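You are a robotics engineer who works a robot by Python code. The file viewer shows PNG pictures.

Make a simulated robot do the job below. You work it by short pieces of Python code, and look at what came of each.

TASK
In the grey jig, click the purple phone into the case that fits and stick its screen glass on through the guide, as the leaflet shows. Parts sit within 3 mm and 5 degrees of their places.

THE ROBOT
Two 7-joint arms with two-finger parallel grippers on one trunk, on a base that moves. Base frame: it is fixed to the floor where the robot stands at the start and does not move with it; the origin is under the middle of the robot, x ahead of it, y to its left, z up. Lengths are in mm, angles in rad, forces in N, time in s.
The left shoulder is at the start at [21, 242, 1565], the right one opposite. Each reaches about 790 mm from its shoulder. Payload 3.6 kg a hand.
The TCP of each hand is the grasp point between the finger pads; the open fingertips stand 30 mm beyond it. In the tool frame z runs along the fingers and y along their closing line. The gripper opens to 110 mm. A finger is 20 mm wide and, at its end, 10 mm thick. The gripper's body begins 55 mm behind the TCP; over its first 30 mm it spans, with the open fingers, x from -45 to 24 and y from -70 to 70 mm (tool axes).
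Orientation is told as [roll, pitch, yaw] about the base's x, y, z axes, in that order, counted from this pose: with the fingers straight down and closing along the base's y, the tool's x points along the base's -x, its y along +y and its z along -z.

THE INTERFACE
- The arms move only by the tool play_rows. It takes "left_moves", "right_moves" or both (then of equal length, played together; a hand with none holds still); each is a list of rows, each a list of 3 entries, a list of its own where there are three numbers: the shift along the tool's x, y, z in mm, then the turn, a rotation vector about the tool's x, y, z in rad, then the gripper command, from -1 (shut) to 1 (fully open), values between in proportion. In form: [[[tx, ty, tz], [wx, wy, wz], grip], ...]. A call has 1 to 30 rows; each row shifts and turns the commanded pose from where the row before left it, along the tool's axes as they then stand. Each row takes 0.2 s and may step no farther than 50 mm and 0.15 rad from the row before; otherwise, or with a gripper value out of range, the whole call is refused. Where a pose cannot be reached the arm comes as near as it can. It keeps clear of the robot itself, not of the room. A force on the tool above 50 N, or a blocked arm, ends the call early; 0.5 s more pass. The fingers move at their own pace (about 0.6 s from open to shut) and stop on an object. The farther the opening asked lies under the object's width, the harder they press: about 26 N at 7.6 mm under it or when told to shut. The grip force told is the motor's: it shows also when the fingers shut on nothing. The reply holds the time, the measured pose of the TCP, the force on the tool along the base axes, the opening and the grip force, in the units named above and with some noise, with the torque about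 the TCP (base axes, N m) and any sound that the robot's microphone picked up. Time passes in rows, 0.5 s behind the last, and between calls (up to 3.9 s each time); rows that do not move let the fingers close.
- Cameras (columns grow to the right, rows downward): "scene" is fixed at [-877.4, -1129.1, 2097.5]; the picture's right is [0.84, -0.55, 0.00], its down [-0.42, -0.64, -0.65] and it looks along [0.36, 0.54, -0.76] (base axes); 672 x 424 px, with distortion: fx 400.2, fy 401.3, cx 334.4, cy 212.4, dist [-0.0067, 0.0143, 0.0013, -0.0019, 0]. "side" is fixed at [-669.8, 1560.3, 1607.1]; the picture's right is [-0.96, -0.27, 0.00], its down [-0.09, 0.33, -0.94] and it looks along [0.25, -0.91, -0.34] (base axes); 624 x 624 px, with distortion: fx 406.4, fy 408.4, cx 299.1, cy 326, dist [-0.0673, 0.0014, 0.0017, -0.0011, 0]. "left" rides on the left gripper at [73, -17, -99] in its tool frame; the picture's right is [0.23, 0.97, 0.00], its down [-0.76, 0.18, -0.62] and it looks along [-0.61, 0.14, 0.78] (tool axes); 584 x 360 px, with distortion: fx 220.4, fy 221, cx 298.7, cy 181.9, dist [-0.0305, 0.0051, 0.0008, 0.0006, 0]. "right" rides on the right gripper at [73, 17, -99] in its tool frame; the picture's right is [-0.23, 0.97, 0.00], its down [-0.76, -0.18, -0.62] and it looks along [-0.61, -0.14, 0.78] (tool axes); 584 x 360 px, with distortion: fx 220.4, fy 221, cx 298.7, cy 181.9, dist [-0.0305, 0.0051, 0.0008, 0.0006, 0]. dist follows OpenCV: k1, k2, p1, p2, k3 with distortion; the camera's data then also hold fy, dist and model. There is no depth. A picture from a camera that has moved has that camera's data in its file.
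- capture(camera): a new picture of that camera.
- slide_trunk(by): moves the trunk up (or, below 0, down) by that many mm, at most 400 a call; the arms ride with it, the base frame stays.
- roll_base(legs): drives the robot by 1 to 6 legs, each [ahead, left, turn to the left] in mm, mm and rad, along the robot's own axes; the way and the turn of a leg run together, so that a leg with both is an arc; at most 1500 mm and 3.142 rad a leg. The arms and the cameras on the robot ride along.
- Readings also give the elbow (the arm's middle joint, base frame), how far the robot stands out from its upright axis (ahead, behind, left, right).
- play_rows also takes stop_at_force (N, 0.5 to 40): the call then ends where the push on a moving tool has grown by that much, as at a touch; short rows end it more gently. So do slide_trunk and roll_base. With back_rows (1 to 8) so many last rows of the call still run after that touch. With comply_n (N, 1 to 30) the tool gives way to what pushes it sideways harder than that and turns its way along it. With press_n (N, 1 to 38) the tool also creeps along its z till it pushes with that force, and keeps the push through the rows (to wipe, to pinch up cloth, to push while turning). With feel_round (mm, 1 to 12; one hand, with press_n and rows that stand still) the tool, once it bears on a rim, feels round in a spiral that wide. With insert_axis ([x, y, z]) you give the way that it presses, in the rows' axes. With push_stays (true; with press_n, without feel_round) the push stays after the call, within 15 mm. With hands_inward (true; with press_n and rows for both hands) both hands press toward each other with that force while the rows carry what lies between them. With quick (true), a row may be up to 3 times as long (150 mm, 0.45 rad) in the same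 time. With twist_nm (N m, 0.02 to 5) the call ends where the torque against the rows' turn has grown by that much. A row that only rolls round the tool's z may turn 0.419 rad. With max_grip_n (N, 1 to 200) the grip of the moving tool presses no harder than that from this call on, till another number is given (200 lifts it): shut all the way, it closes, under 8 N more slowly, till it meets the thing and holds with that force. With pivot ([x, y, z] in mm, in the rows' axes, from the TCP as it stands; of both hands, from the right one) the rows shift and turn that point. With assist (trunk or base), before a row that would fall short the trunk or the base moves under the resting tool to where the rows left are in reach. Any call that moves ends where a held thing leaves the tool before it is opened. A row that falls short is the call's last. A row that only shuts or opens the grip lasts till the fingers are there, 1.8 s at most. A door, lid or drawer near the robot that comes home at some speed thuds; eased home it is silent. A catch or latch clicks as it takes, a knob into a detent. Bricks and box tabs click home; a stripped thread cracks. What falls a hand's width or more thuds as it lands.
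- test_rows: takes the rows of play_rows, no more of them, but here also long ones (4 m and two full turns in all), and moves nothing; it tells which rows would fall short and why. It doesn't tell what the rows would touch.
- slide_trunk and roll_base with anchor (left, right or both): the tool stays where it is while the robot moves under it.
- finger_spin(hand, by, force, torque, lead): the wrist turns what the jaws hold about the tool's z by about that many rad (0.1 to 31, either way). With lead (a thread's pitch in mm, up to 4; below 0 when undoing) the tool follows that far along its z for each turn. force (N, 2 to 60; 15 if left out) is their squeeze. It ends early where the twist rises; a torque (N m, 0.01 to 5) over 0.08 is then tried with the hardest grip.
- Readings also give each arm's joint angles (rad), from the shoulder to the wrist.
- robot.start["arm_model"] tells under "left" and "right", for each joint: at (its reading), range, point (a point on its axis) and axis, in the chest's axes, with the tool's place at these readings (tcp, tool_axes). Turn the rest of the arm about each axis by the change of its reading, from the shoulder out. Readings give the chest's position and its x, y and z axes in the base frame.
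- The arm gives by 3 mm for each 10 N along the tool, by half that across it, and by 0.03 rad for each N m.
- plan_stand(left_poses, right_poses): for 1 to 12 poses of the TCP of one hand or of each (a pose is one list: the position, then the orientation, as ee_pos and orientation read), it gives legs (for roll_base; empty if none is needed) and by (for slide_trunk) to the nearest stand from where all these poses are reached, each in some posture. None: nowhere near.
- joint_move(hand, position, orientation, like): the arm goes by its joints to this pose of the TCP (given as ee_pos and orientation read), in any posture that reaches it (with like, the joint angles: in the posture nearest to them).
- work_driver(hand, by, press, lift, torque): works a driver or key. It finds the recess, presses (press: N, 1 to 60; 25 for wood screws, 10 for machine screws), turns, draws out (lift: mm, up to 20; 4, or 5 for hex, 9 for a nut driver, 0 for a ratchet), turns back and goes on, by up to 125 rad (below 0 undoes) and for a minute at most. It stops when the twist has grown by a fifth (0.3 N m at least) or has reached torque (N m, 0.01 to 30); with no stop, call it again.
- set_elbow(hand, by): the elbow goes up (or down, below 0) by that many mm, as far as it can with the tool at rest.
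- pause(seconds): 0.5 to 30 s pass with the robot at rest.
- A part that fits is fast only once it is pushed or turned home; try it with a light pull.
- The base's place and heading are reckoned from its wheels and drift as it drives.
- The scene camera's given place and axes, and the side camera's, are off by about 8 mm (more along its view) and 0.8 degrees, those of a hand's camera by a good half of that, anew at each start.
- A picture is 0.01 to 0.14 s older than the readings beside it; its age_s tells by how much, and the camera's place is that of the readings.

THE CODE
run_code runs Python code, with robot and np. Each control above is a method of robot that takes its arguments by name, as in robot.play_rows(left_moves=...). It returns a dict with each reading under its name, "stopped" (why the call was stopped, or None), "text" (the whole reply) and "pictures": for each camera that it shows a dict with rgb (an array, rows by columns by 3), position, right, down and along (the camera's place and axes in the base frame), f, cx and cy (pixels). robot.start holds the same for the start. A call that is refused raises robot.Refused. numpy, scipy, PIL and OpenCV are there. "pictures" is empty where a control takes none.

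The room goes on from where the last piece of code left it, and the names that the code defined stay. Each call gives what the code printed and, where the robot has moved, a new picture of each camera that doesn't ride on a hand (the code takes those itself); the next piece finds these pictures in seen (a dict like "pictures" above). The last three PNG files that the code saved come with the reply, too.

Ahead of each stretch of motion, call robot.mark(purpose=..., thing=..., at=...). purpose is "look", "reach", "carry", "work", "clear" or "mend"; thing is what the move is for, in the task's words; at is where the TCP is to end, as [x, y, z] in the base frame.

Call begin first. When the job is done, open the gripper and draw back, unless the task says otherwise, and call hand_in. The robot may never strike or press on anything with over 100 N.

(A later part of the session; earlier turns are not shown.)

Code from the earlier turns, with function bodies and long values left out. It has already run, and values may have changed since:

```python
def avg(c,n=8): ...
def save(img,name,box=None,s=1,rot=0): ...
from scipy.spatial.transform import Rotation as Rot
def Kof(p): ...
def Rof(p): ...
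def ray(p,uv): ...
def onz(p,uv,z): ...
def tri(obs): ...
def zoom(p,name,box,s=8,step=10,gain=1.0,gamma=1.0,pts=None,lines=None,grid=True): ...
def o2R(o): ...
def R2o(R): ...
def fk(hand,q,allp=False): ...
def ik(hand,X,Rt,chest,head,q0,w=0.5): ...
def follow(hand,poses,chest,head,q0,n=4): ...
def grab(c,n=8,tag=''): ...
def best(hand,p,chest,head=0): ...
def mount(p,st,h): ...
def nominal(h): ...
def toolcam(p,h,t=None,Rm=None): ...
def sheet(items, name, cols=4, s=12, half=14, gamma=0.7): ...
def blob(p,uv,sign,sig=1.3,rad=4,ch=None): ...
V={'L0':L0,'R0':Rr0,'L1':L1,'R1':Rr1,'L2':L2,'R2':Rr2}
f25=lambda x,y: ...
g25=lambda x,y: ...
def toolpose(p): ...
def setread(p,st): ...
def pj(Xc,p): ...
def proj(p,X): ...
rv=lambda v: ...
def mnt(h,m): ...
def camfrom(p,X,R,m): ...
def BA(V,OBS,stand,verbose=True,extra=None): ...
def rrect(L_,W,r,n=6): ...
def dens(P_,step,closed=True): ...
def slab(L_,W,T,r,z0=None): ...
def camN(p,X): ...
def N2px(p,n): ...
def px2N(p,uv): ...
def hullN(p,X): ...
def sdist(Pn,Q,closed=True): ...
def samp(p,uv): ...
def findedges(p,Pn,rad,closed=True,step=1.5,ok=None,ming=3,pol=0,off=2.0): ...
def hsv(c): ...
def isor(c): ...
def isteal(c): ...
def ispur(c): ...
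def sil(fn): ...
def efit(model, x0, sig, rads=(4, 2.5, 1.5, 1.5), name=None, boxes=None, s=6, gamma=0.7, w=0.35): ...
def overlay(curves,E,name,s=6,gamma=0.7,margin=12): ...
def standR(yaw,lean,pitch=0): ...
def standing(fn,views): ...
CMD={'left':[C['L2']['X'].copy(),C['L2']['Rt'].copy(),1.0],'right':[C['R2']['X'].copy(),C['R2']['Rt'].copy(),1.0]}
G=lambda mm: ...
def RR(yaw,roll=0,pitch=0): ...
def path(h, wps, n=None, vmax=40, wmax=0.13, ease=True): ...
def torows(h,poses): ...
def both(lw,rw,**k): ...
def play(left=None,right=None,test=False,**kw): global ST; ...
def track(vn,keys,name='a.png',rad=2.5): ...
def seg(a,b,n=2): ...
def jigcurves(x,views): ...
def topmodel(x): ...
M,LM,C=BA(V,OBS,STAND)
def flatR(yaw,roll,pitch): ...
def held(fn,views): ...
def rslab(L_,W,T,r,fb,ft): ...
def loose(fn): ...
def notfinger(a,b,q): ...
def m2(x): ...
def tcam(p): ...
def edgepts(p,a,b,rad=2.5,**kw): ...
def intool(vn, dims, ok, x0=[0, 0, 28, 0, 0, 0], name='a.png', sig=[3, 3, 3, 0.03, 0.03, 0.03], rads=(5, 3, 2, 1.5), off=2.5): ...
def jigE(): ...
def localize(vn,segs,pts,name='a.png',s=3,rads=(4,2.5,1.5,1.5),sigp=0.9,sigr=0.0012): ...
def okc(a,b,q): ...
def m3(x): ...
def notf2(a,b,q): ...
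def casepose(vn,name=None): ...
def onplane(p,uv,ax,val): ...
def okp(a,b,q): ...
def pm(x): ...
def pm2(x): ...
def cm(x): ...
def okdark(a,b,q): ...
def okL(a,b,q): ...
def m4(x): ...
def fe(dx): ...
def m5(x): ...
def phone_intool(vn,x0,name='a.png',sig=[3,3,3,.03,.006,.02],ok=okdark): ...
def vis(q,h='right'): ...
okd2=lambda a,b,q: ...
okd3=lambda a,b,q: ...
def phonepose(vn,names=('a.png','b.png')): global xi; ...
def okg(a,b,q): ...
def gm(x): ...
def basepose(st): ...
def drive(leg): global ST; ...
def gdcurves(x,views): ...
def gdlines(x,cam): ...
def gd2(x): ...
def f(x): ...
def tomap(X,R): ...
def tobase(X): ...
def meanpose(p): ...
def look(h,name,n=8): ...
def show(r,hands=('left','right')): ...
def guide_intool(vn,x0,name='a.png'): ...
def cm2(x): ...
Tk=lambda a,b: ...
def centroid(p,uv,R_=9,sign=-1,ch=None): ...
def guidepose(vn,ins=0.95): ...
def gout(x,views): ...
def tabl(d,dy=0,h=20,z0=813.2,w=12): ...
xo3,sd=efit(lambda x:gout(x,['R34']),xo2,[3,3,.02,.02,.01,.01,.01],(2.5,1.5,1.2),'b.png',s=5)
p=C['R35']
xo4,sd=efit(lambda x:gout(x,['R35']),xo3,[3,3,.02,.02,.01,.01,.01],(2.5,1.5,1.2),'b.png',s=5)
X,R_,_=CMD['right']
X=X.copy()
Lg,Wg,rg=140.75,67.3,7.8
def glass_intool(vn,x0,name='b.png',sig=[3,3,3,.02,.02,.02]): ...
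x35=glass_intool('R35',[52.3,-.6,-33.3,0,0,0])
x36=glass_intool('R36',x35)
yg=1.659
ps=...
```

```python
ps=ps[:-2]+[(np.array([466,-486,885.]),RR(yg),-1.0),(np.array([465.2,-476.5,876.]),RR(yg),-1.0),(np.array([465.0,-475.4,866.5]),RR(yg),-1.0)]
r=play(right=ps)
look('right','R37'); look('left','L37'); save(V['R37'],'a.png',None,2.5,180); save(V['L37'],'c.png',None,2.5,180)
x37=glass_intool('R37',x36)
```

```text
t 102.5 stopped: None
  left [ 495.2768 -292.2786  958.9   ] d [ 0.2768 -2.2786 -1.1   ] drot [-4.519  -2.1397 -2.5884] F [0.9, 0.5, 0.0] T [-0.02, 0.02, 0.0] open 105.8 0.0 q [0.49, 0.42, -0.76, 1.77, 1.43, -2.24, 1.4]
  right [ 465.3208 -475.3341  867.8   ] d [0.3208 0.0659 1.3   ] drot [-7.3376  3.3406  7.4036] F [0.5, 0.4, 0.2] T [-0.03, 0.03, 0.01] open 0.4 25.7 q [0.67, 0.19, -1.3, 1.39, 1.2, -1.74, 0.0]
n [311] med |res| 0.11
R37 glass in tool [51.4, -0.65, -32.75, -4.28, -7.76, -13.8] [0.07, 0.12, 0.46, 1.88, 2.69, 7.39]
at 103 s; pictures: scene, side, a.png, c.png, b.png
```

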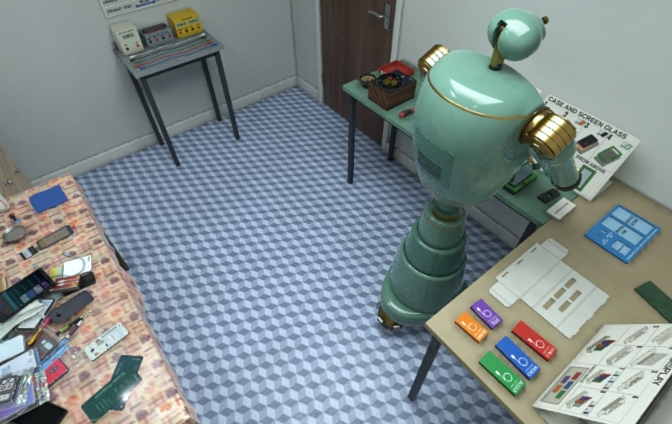

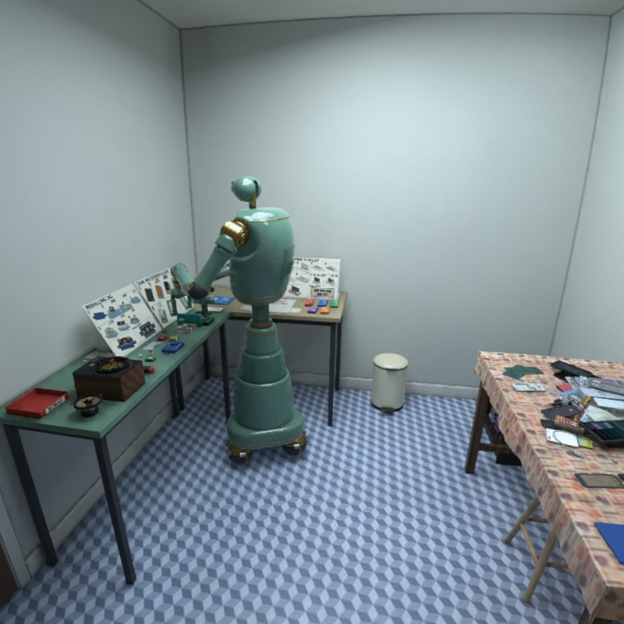

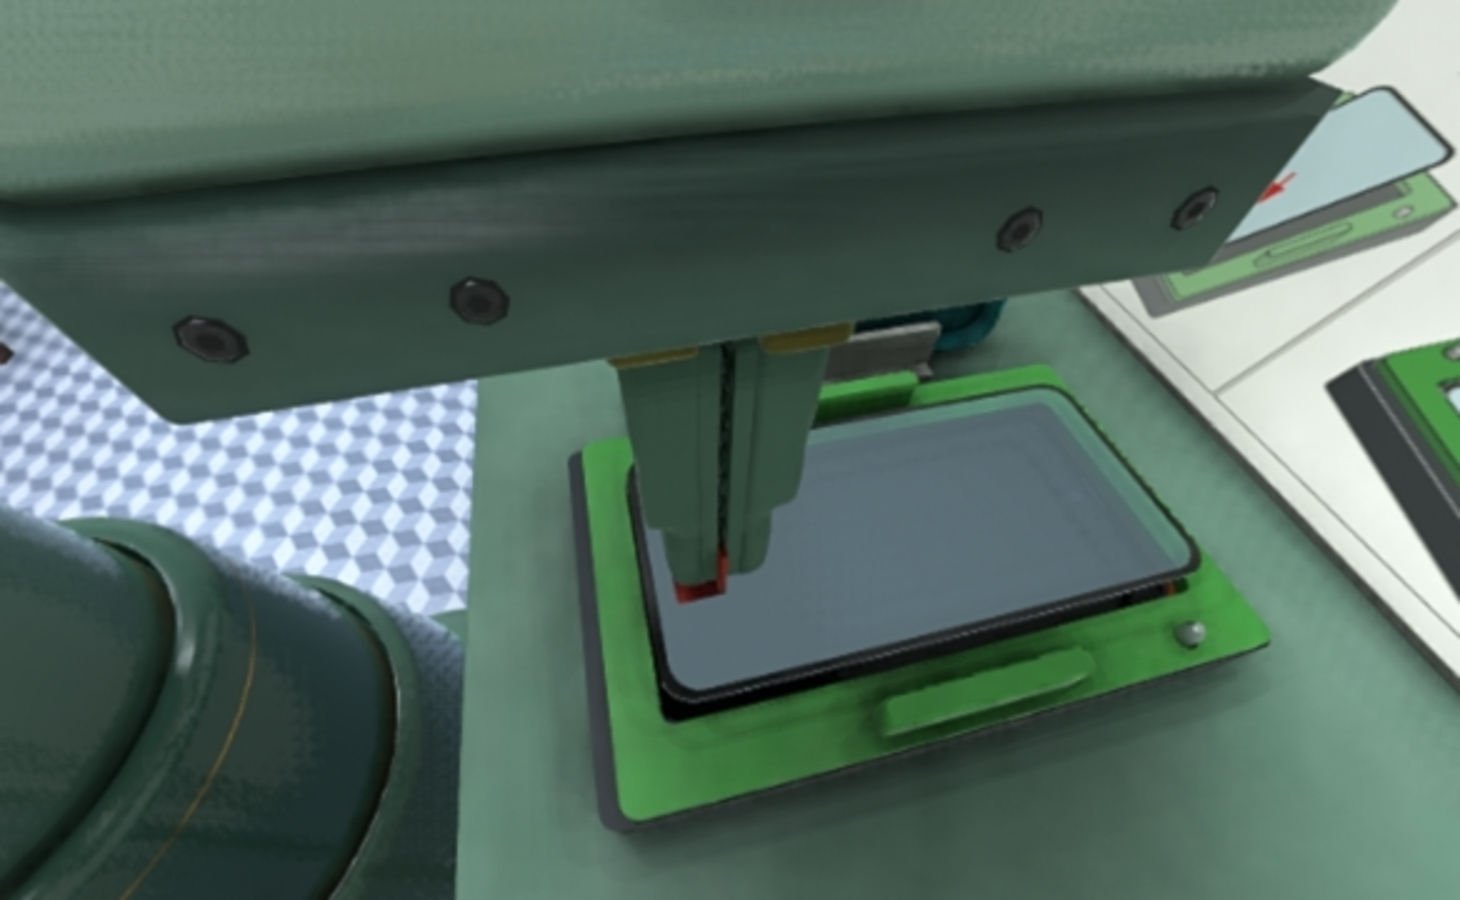

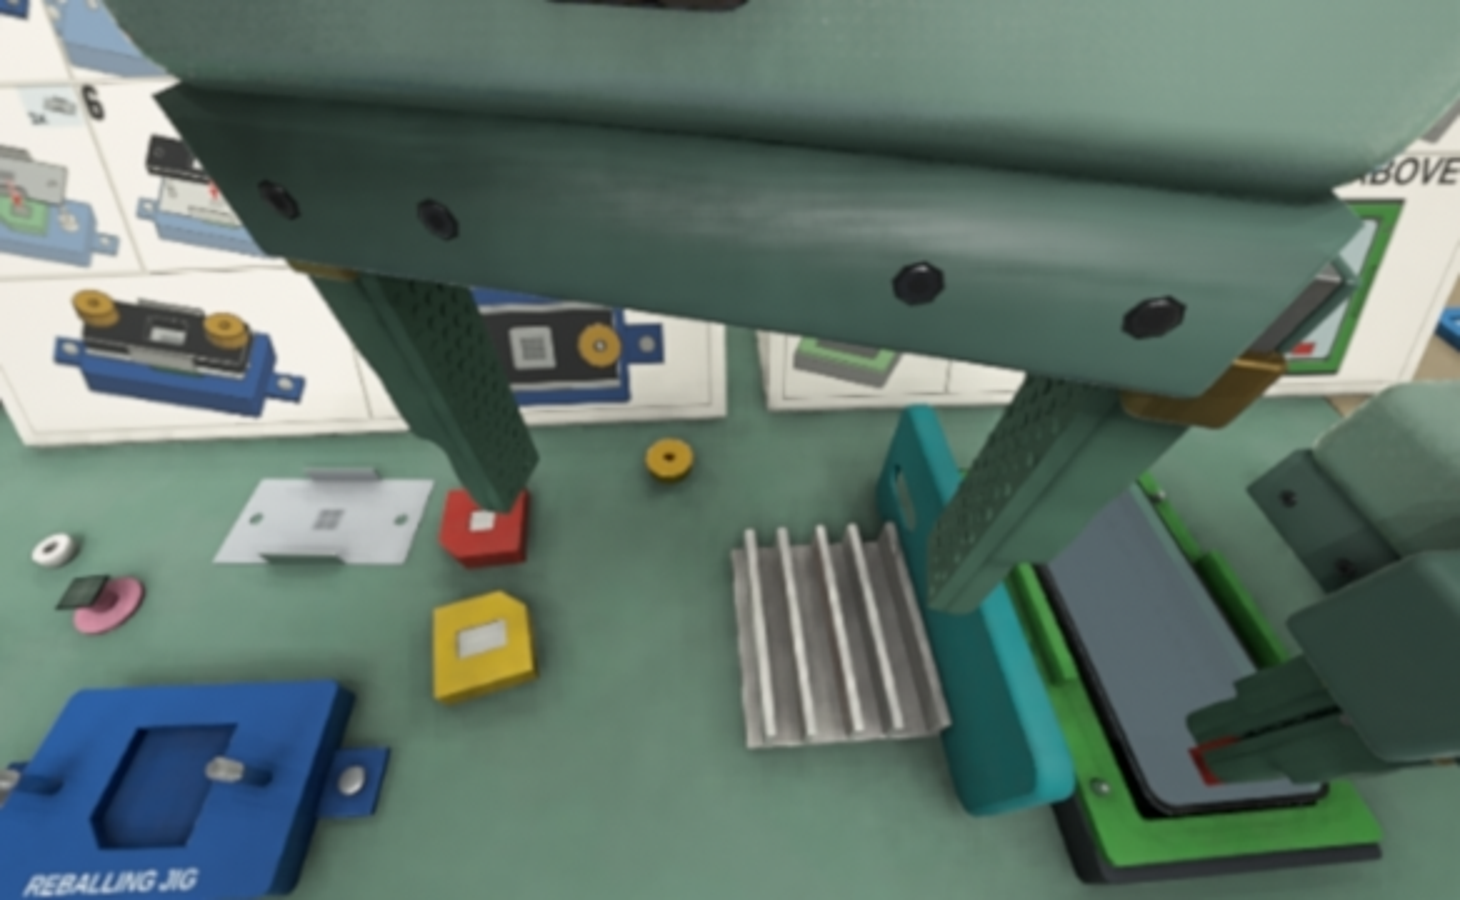

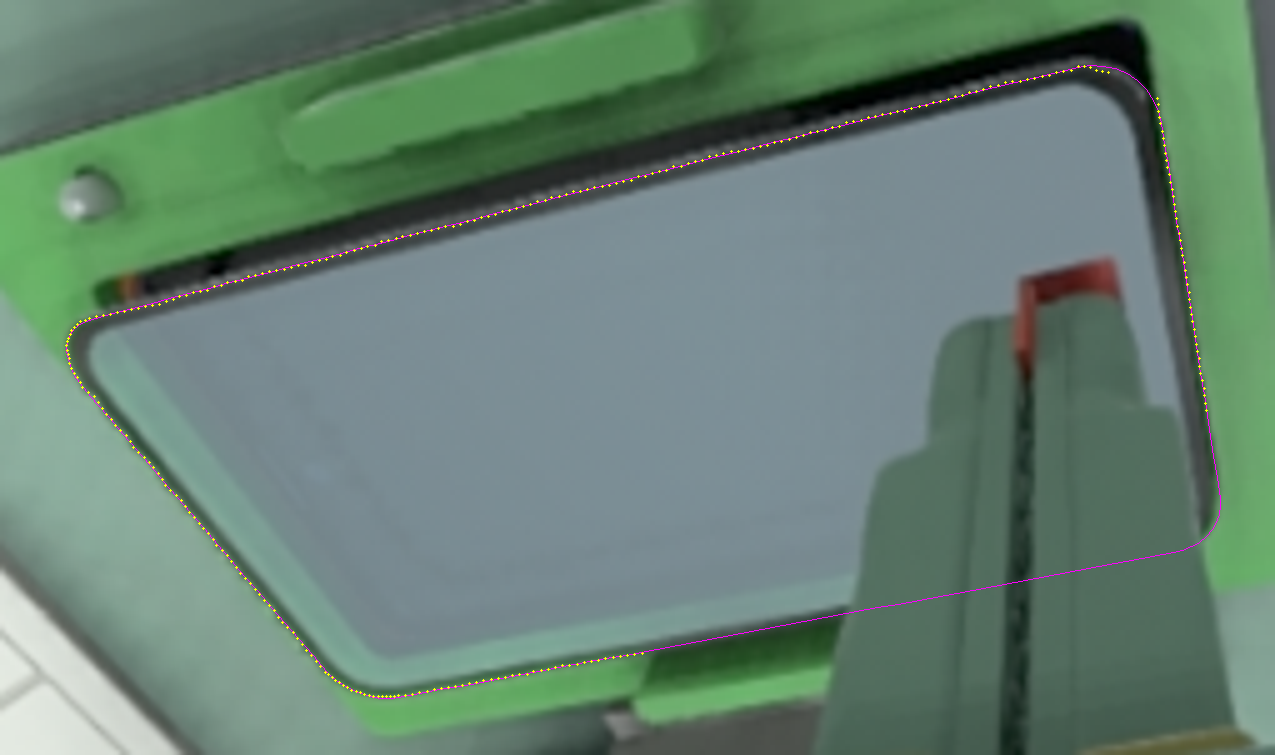

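```python
Lgo,Wgo,Lw,Ww=167.0,102.7,143.7,69.6
xgl=np.array([52.36,-0.8,-32.65,0.0,0.003,0.001])
def gsegs(near_w=(-34,-25),right_w=(-60,60)):
    S_={'nearO':([-Lgo/2,-44,0],[-Lgo/2,44,0]),'farO':([Lgo/2,-44,0],[Lgo/2,-22,0]),'leftO':([40,Wgo/2,0],[75,Wgo/2,0]),'leftO2':([-79,Wgo/2,0],[-66,Wgo/2,0]),'rightO':([-75,-Wgo/2,0],[-30,-Wgo/2,0]),'rightO2':([40,-Wgo/2,0],[78,-Wgo/2,0])}
    if right_w: S_['rightW']=([right_w[0],-Ww/2,0],[right_w[1],-Ww/2,0])
    if near_w: S_['nearW']=([-Lw/2,near_w[0],0],[-Lw/2,near_w[1],0])
    return S_
def guide_rel(vn,S_,zg=822.5,name='a.png',sig=[3,3,1.5,.02,.003,.003]):
    p=C[vn]; cam=camfrom(V[vn],np.zeros(3),RR(np.pi/2),M['right'])
    Rw=p['Rt']@RR(np.pi/2).T   # tool-level frame -> map
    t0=Rw.T@(np.array([517.2,-471.3,zg])-p['X']); e=Rot.from_matrix(Rw.T@rv([0,0,0.0891])).as_euler('xyz'); x0=np.r_[t0,e[2],e[0],e[1]]
    def m(x):
        return [(cam,camN(cam,seg(a,b)@flatR(*x[3:6]).T+x[:3]),False,dict(ming=3)) for a,b in S_.values()]
    x,sd=efit(m,x0,sig,(2.5,1.5,1.2),name,s=5)
    k=[1,1,1,1000,1000,1000]
    print('prior',np.round(x0*k,2).tolist()); print('guide in tool',np.round(x*k,2).tolist(),np.round(sd*k,2).tolist())
    for nm,(c_,Pn,cl,kw) in zip(S_,m(x)):
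        E=findedges(c_,Pn,1.2,False,**kw)
        if len(E): print('  ',nm,len(E),'%.2f'%np.median(sdist(Pn,px2N(c_,E),False)*c_['f']),end=';')
    Rg_=flatR(*x[3:6]); d=Rg_.T@(xgl[:3]-x[:3]); e=Rot.from_matrix(Rg_.T@flatR(*xgl[3:6])).as_euler('xyz')
    print('\nglass in guide',d.round(2).tolist(),'roll,pitch,yaw',(e*1000).round(1).tolist())
    return x,cam
xr,cam=guide_rel('R37',gsegs(near_w=(-33,-28)))
print(C['R37']['X'],R2o(C['R37']['Rt']))
o=rrect(Lg,Wg,rg,10); Xgl=np.c_[o,np.zeros(len(o))]@flatR(*xgl[3:6]).T+xgl[:3]
ow=rrect(Lw,Ww,2,10); Xw=np.c_[ow,np.zeros(len(ow))]@flatR(*xr[3:6]).T+xr[:3]
zoom(cam,'b.png',(70,20,360,220),5,gamma=0.6,lines=[proj(cam,dens(Xgl,3)),proj(cam,dens(Xw,3))],grid=False)
```

```text
n [89, 27, 26, 11, 58, 38, 126, 8] med |res| 0.20
prior [52.84, -0.34, -44.76, -5.47, 5.28, -2.85]
guide in tool [52.6, -1.1, -44.01, -2.88, 6.31, 1.97] [0.06, 0.05, 0.19, 0.73, 2.29, 3.03]
   nearO 89 -0.00;   farO 27 0.10;   leftO 26 0.20;   leftO2 11 -0.30;   rightO 58 -0.21;   rightO2 38 -0.31;   rightW 126 0.20;   nearW 8 0.05;
glass in guide [-0.26, 0.37, 11.35] roll,pitch,yaw [-3.3, -0.9, 2.9]
[ 464.6731 -475.699   867.4066] [0.0029 0.0053 1.6654]
at 103 s; pictures: a.png, b.png
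```

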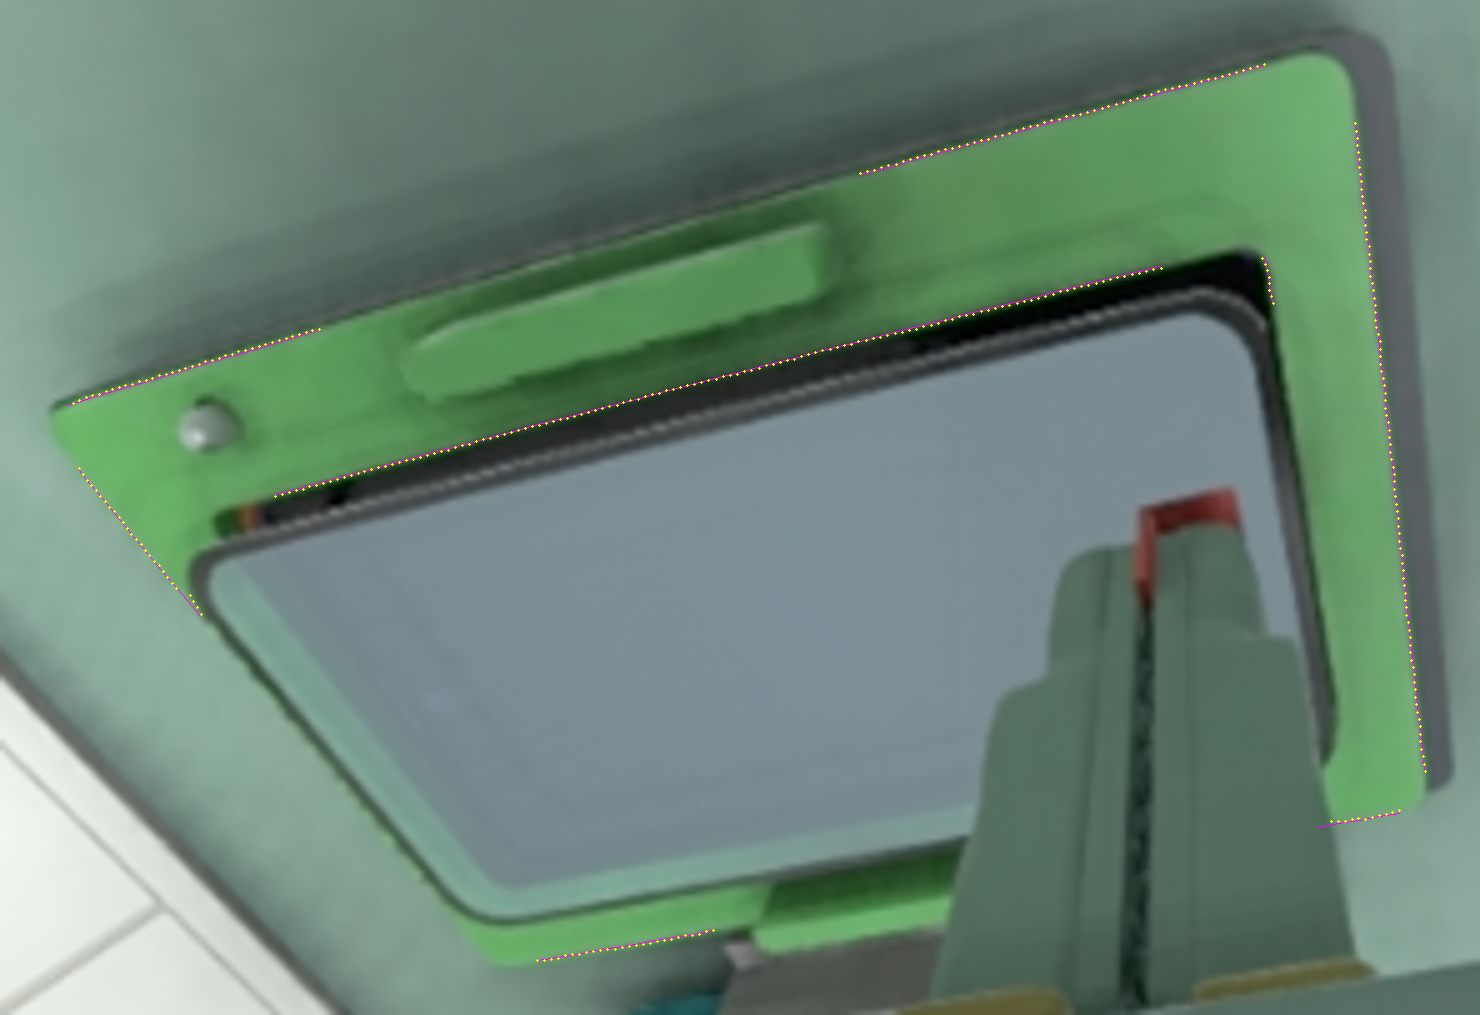

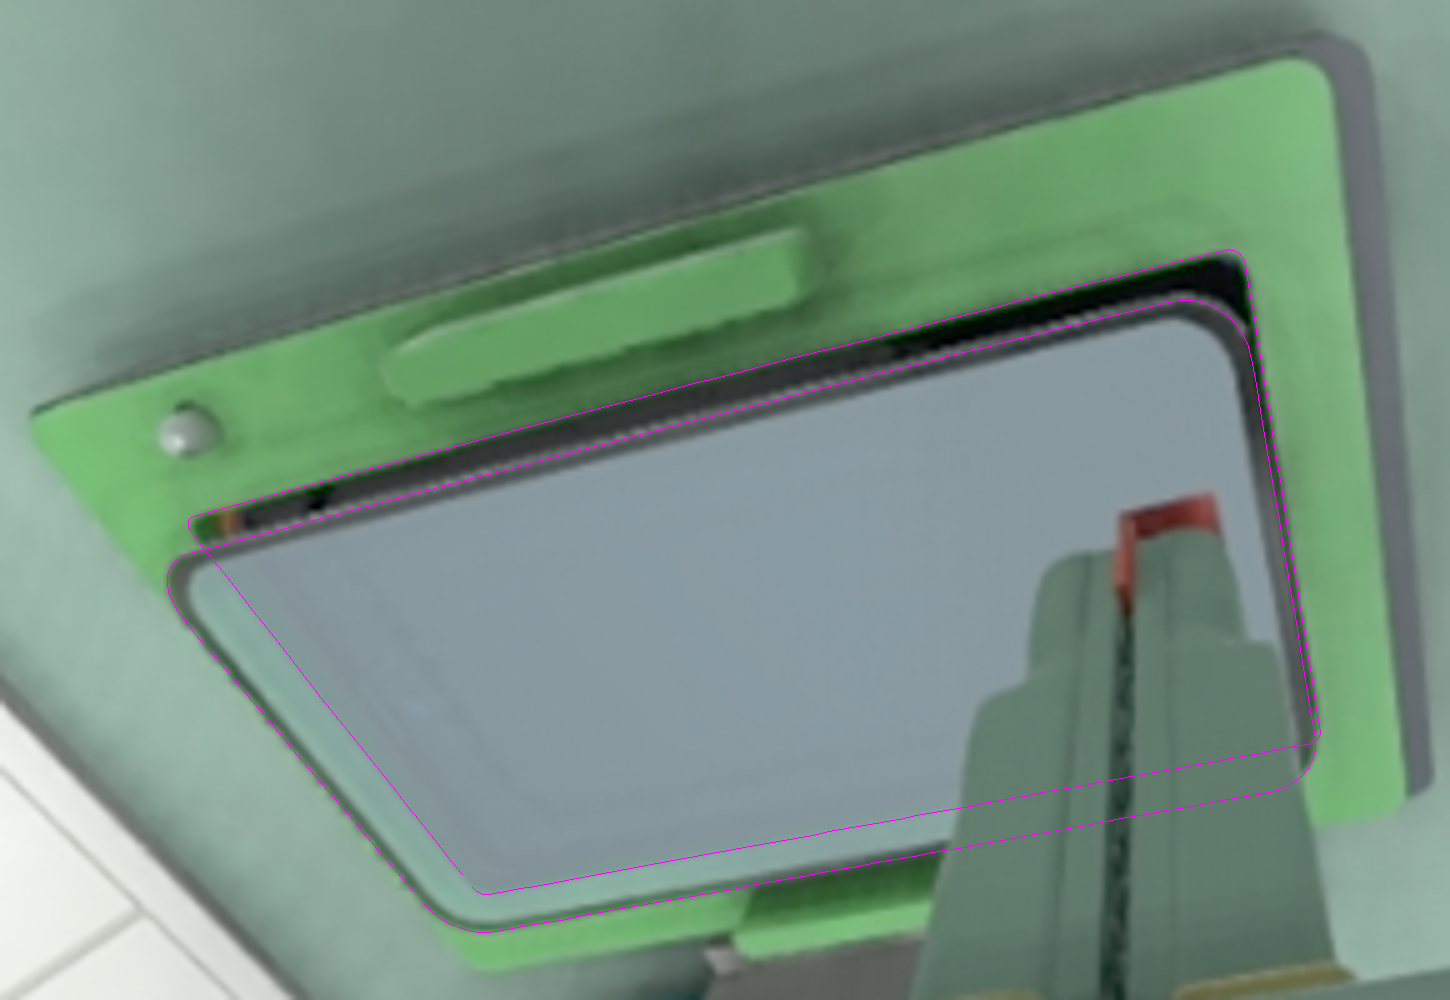

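```python
X,R_,_=CMD['right']; X=X.copy()
Rn=RR(1.6565,0.001,0)
Xn=X+[0.25,-0.2,-8.3]
ps=[(X+(Xn-X)*0.55,Rn,-1.0),(Xn,Rn,-1.0)]
r=play(right=ps,stop_at_force=2.5)
look('right','R38'); look('left','L38')
def report(vn,S_):
    xr,cam=guide_rel(vn,S_)
    print(C[vn]['X'],R2o(C[vn]['Rt']))
    Xgl=np.c_[o,np.zeros(len(o))]@flatR(*xgl[3:6]).T+xgl[:3]
    Xw=np.c_[ow,np.zeros(len(ow))]@flatR(*xr[3:6]).T+xr[:3]
    zoom(cam,'b.png',(70,20,360,220),5,gamma=0.6,lines=[proj(cam,dens(Xgl,3)),proj(cam,dens(Xw,3))],grid=False)
    return xr
xr=report('R38',gsegs(near_w=None))
zoom(C['L38'],'c.png',(20,0,200,180),6,gamma=0.6,grid=False)
```

```text
t 103.6 stopped: None
  left [ 495.2784 -292.1786  958.9   ] d [ 0.2784 -2.1786 -1.1   ] drot [-4.519  -2.1397 -2.5884] F [0.3, 0.1, 0.6] T [0.04, -0.03, 0.0] open 105.8 0.1 q [0.49, 0.42, -0.76, 1.77, 1.43, -2.24, 1.4]
  right [ 464.149  -473.5156  859.7   ] d [-1.101   2.0844  1.5   ] drot [-4.9817 -0.4278 -0.0824] F [-0.5, 0.3, 0.2] T [0.01, 0.0, -0.01] open 0.4 25.5 q [0.67, 0.18, -1.31, 1.36, 1.18, -1.7, -0.01]
n [93, 30, 27, 12, 62, 40, 132] med |res| 0.21
prior [52.94, -1.54, -36.75, 3.94, 4.04, -1.52]
guide in tool [52.5, -1.49, -35.53, 6.01, 3.95, 4.25] [0.07, 0.05, 0.22, 0.74, 1.96, 3.47]
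   nearO 93 -0.00;   farO 30 0.10;   leftO 27 0.20;   leftO2 12 -0.50;   rightO 62 -0.21;   rightO2 40 -0.42;   rightW 132 0.21;
glass in guide [-0.15, 0.7, 2.88] roll,pitch,yaw [-0.9, -3.3, -6.0]
[ 464.3595 -474.1138  859.3205] [0.0015 0.004  1.656 ]
at 104 s; pictures: scene, side, a.png, b.png, c.png
```

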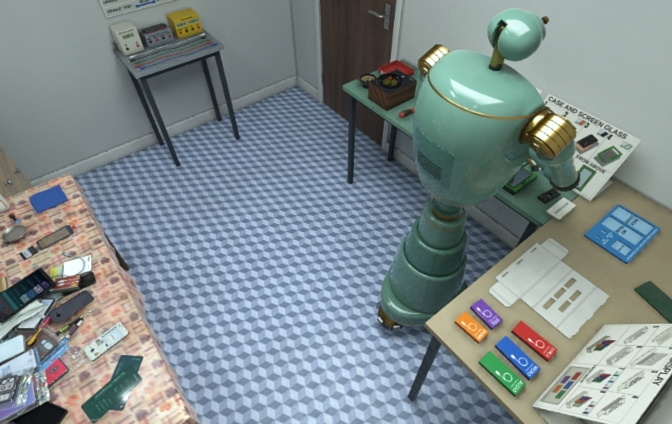

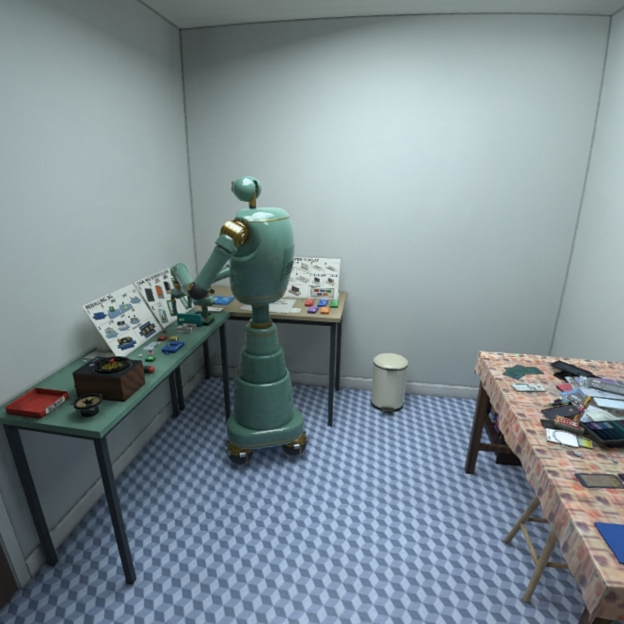

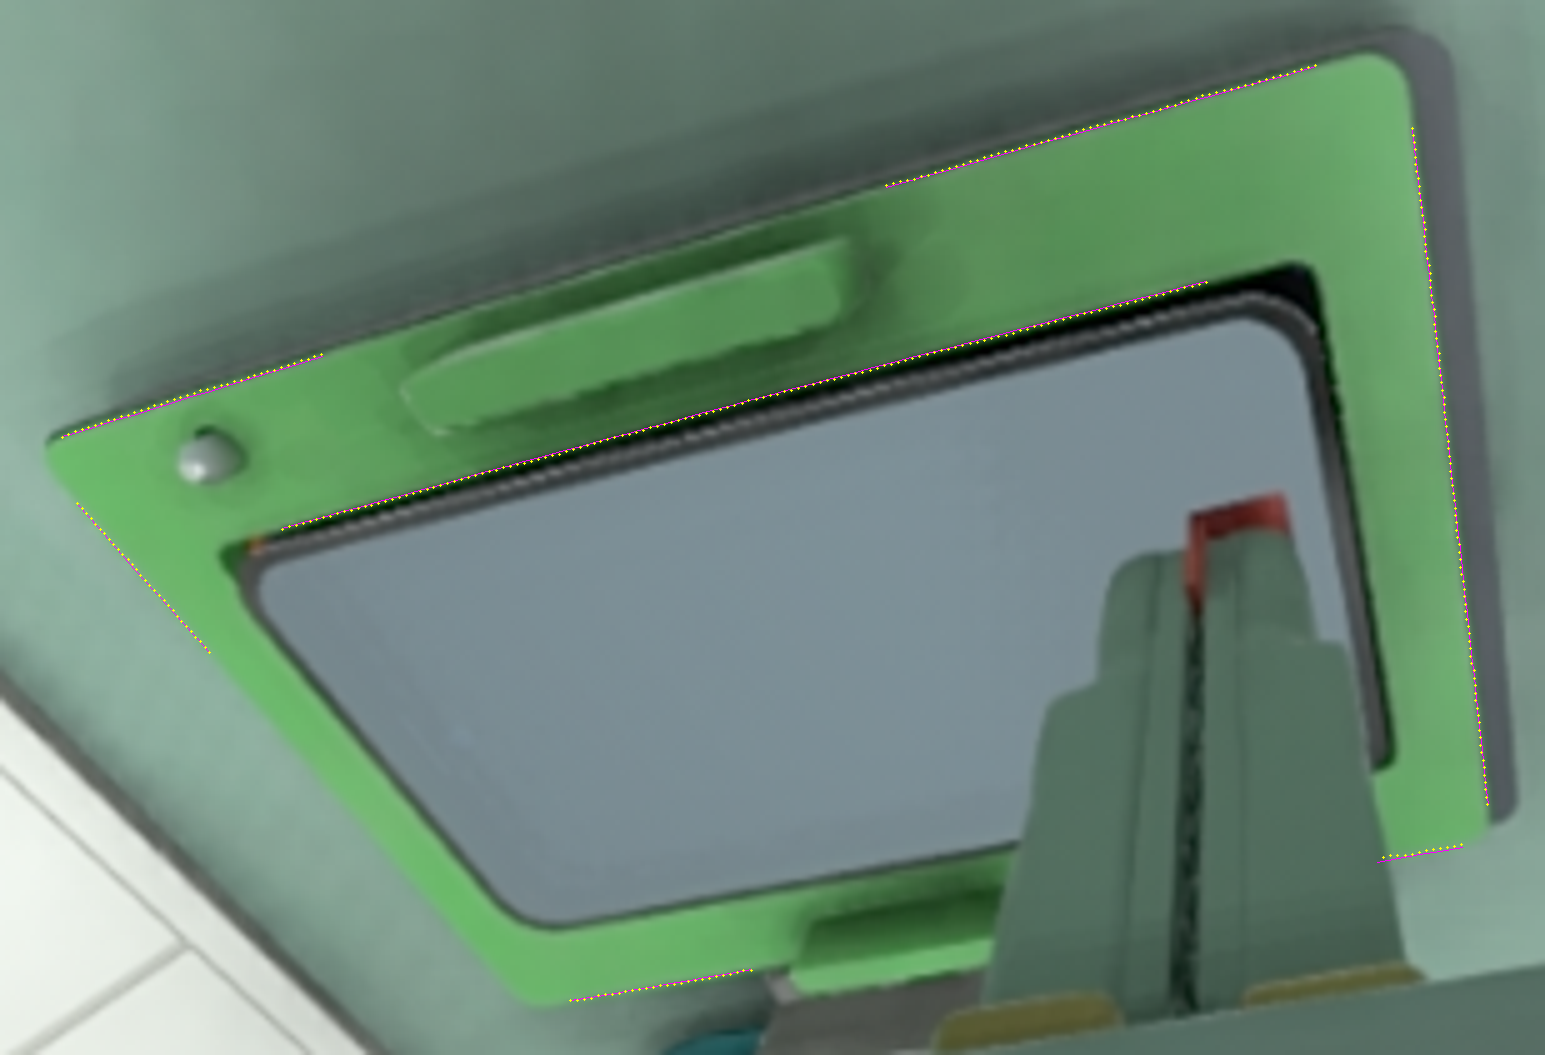

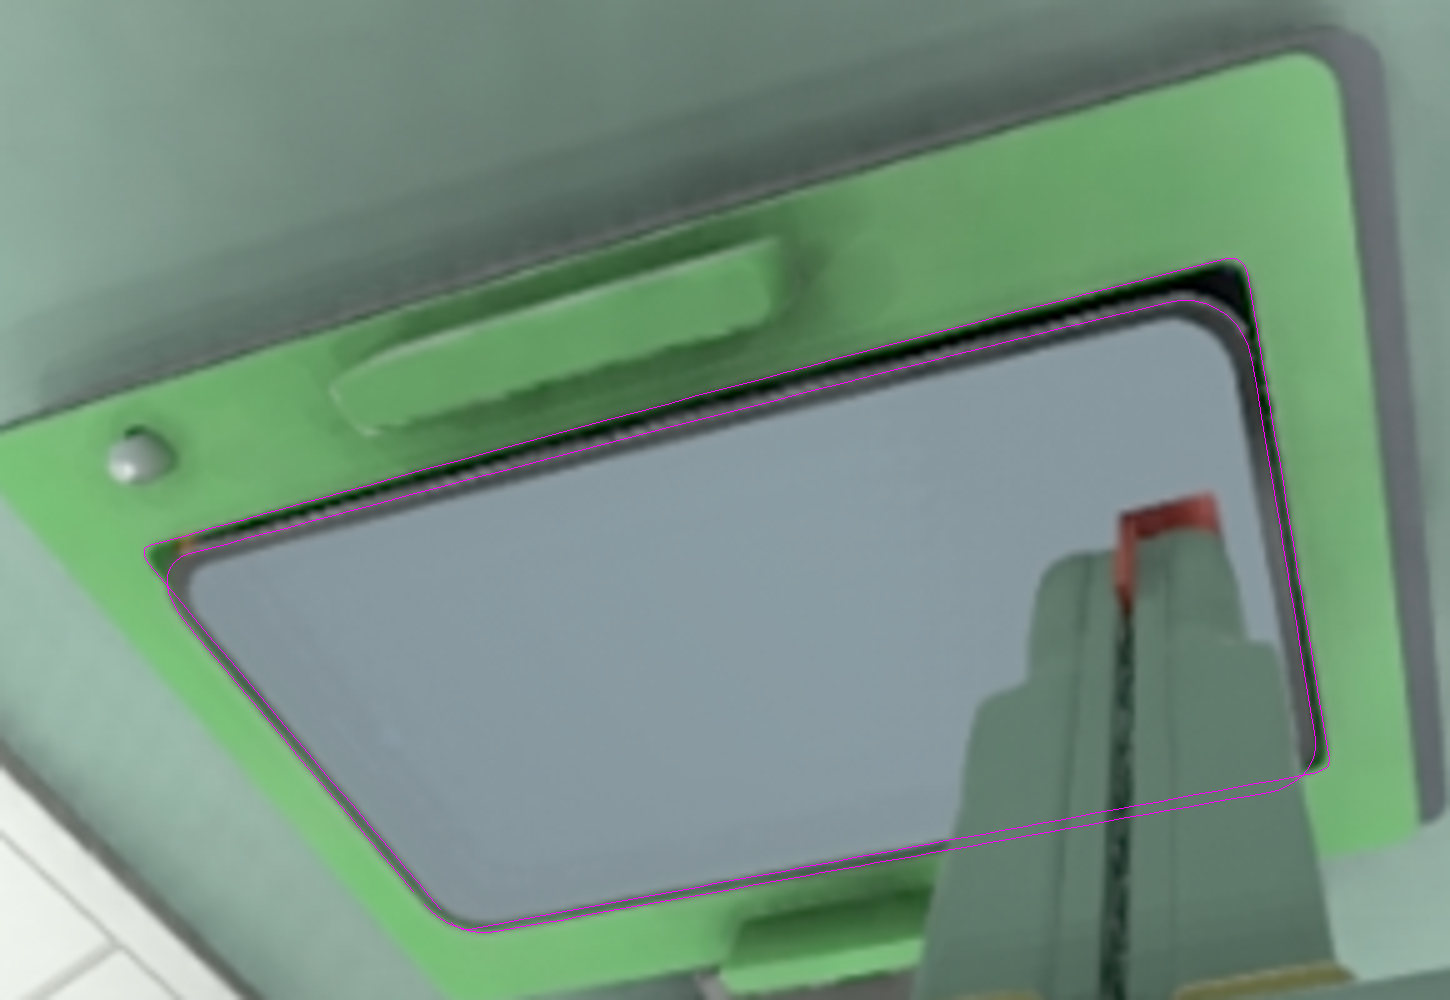

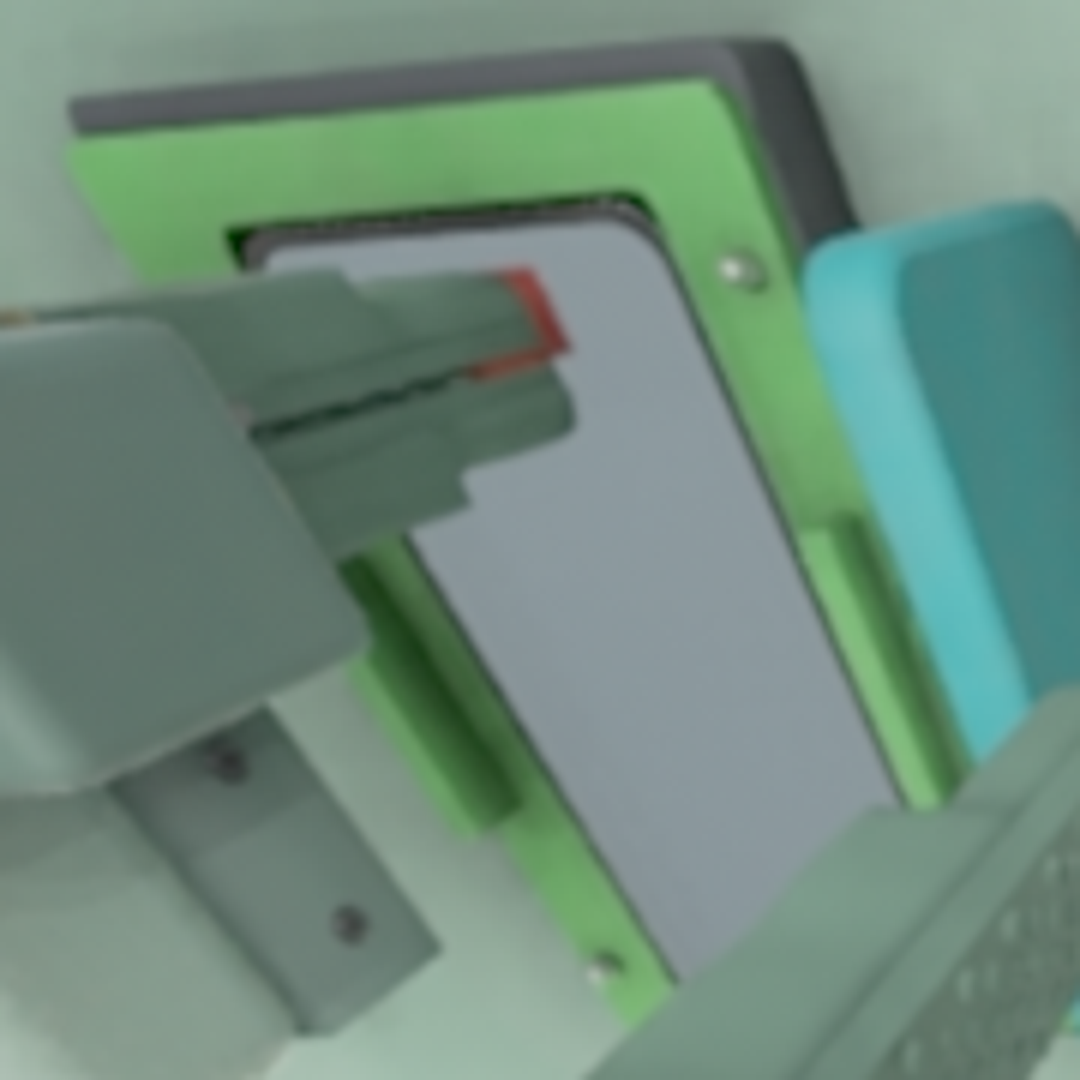

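```python
def leftcheck(vn,xr,name='c.png',dz=0):
    p=C[vn]
    S_={'nearO':([-Lgo/2,-44,0],[-Lgo/2,44,0]),'rightO':([30,-Wgo/2,0],[70,-Wgo/2,0]),'rightO2':([-80,-Wgo/2,0],[-70,-Wgo/2,0]),'leftO':([-78,Wgo/2,0],[-62,Wgo/2,0]),'nearW':([-Lw/2,-30,0],[-Lw/2,30,0])}
    def m(x): return [(p,camN(p,seg(a,b)@flatR(*x[3:6]).T+x[:3]),False,dict(ming=3)) for a,b in S_.values()]
    x,sd=efit(m,[517.2,-471.3,823,0.0891,0,0],[2,2,1,.004,.002,.002],(2.5,1.5,1.2),None)
    print(x,sd)
    Rg_=flatR(*xr[3:6]); Xgl=(np.c_[o,np.zeros(len(o))]@flatR(*xgl[3:6]).T+xgl[:3]-xr[:3])@Rg_+[0,0,dz]
    W_=lambda P:P@flatR(*x[3:6]).T+x[:3]
    oo=rrect(Lgo,Wgo,4,6)
    zoom(p,name,(25,5,185,175),8,gamma=0.6,grid=False,lines=[proj(p,dens(W_(Xgl),3)),proj(p,dens(W_(np.c_[ow,np.zeros(len(ow))]),3)),proj(p,dens(W_(np.c_[oo,np.zeros(len(oo))]),3))],pts=proj(p,W_(np.array([[-60,45,5.],[60,-45,5.]]))))
    return x
xl=leftcheck('L38',xr)
# the same lines on the earlier picture without glass
p=C['L32']; xl0=leftcheck('L32',xr,'b.png')
```

```text
n [70, 19, 13, 18, 46] med |res| 0.09
[ 516.857  -472.7486  822.6785    0.089     0.0005    0.0001] [0.0579 0.4634 0.565  0.0015 0.0023 0.0017]
n [69, 21, 13, 18, 46] med |res| 0.11
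[ 516.1808 -472.6176  822.9317    0.09      0.0033    0.0005] [0.0671 0.5933 0.7756 0.0017 0.0049 0.0019]
at 104 s; pictures: c.png, b.png
```

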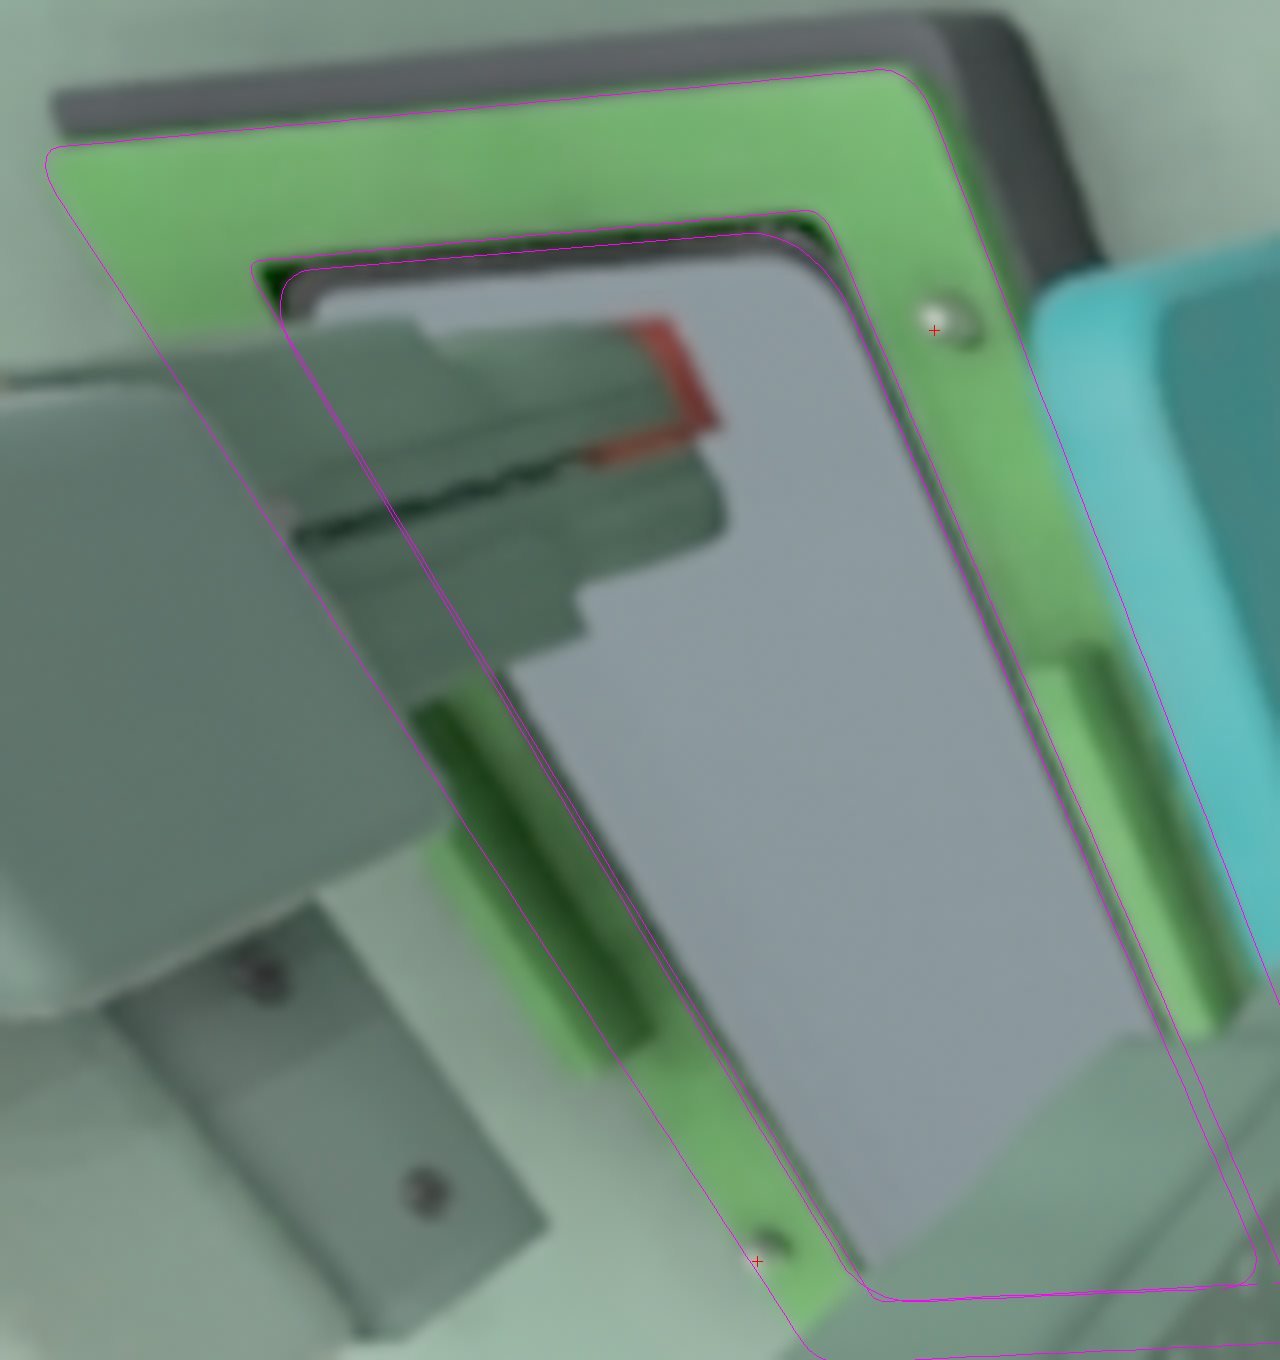

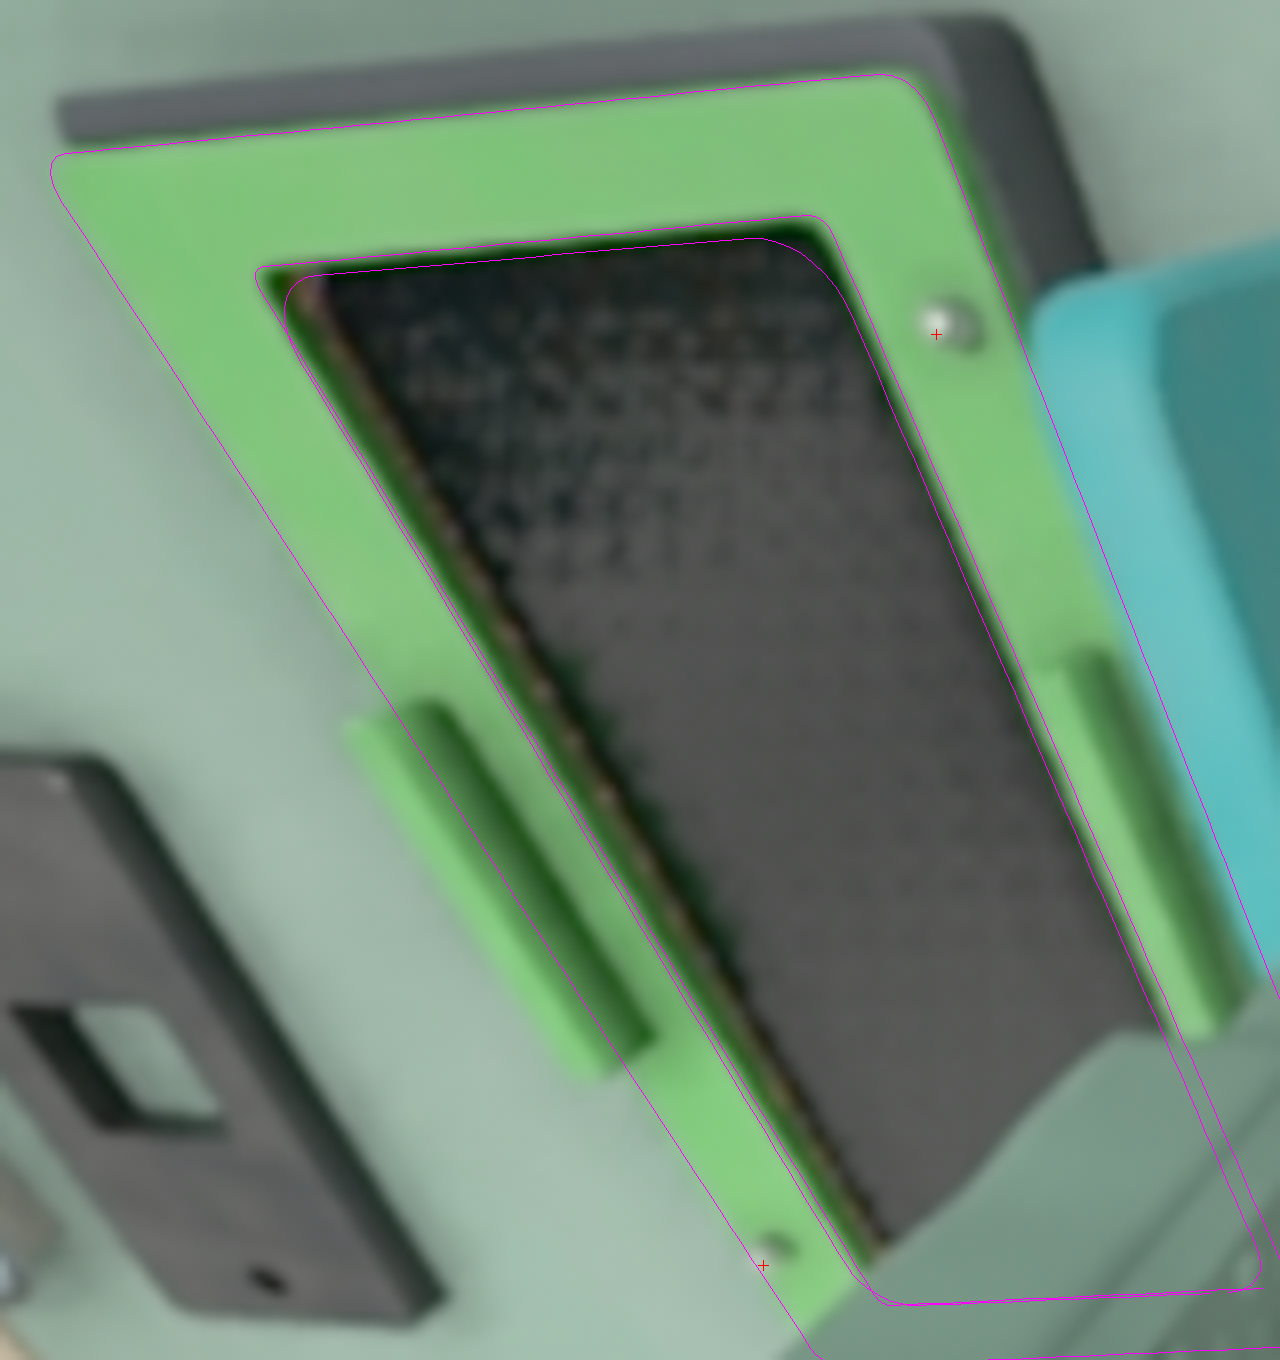

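```python
# inner edge of the glass's black border, from the in-hand pictures
def inner_fit(vn):
    cam=camfrom(V[vn],np.zeros(3),RR(np.pi/2),M['right'])
    okq=lambda a,b,q: ~((q[:,0]>250)&(q[:,0]<345)&(q[:,1]>140))
    def m(x):
        oi=rrect(x[0],x[1],x[2],10)+x[3:5]; X=np.c_[oi,np.zeros(len(oi))]@flatR(*xgl[3:6]).T+xgl[:3]
        return [(cam,hullN(cam,X),True,dict(pol=-1,ming=4,ok=okq))]
    x,sd=efit(m,[135,64,6,0,0],[3,3,2,1,1],(2,1.2,1.0),'b.png',s=5); print(vn,x,sd); return x
xi=[inner_fit(v) for v in ('R36','R37','R38')]
```

```text
n [322] med |res| 0.10
R36 [136.4331  63.7688   7.2527   0.0759  -0.0992] [0.1153 0.0964 0.2705 0.0517 0.0475]
n [321] med |res| 0.10
R37 [136.3881  63.742    7.2134   0.059   -0.0761] [0.116  0.0966 0.2686 0.052  0.0476]
n [321] med |res| 0.10
R38 [136.3914  63.7152   7.2646   0.055   -0.0979] [0.1156 0.0966 0.2771 0.0522 0.0476]
at 104 s; pictures: b.png
```

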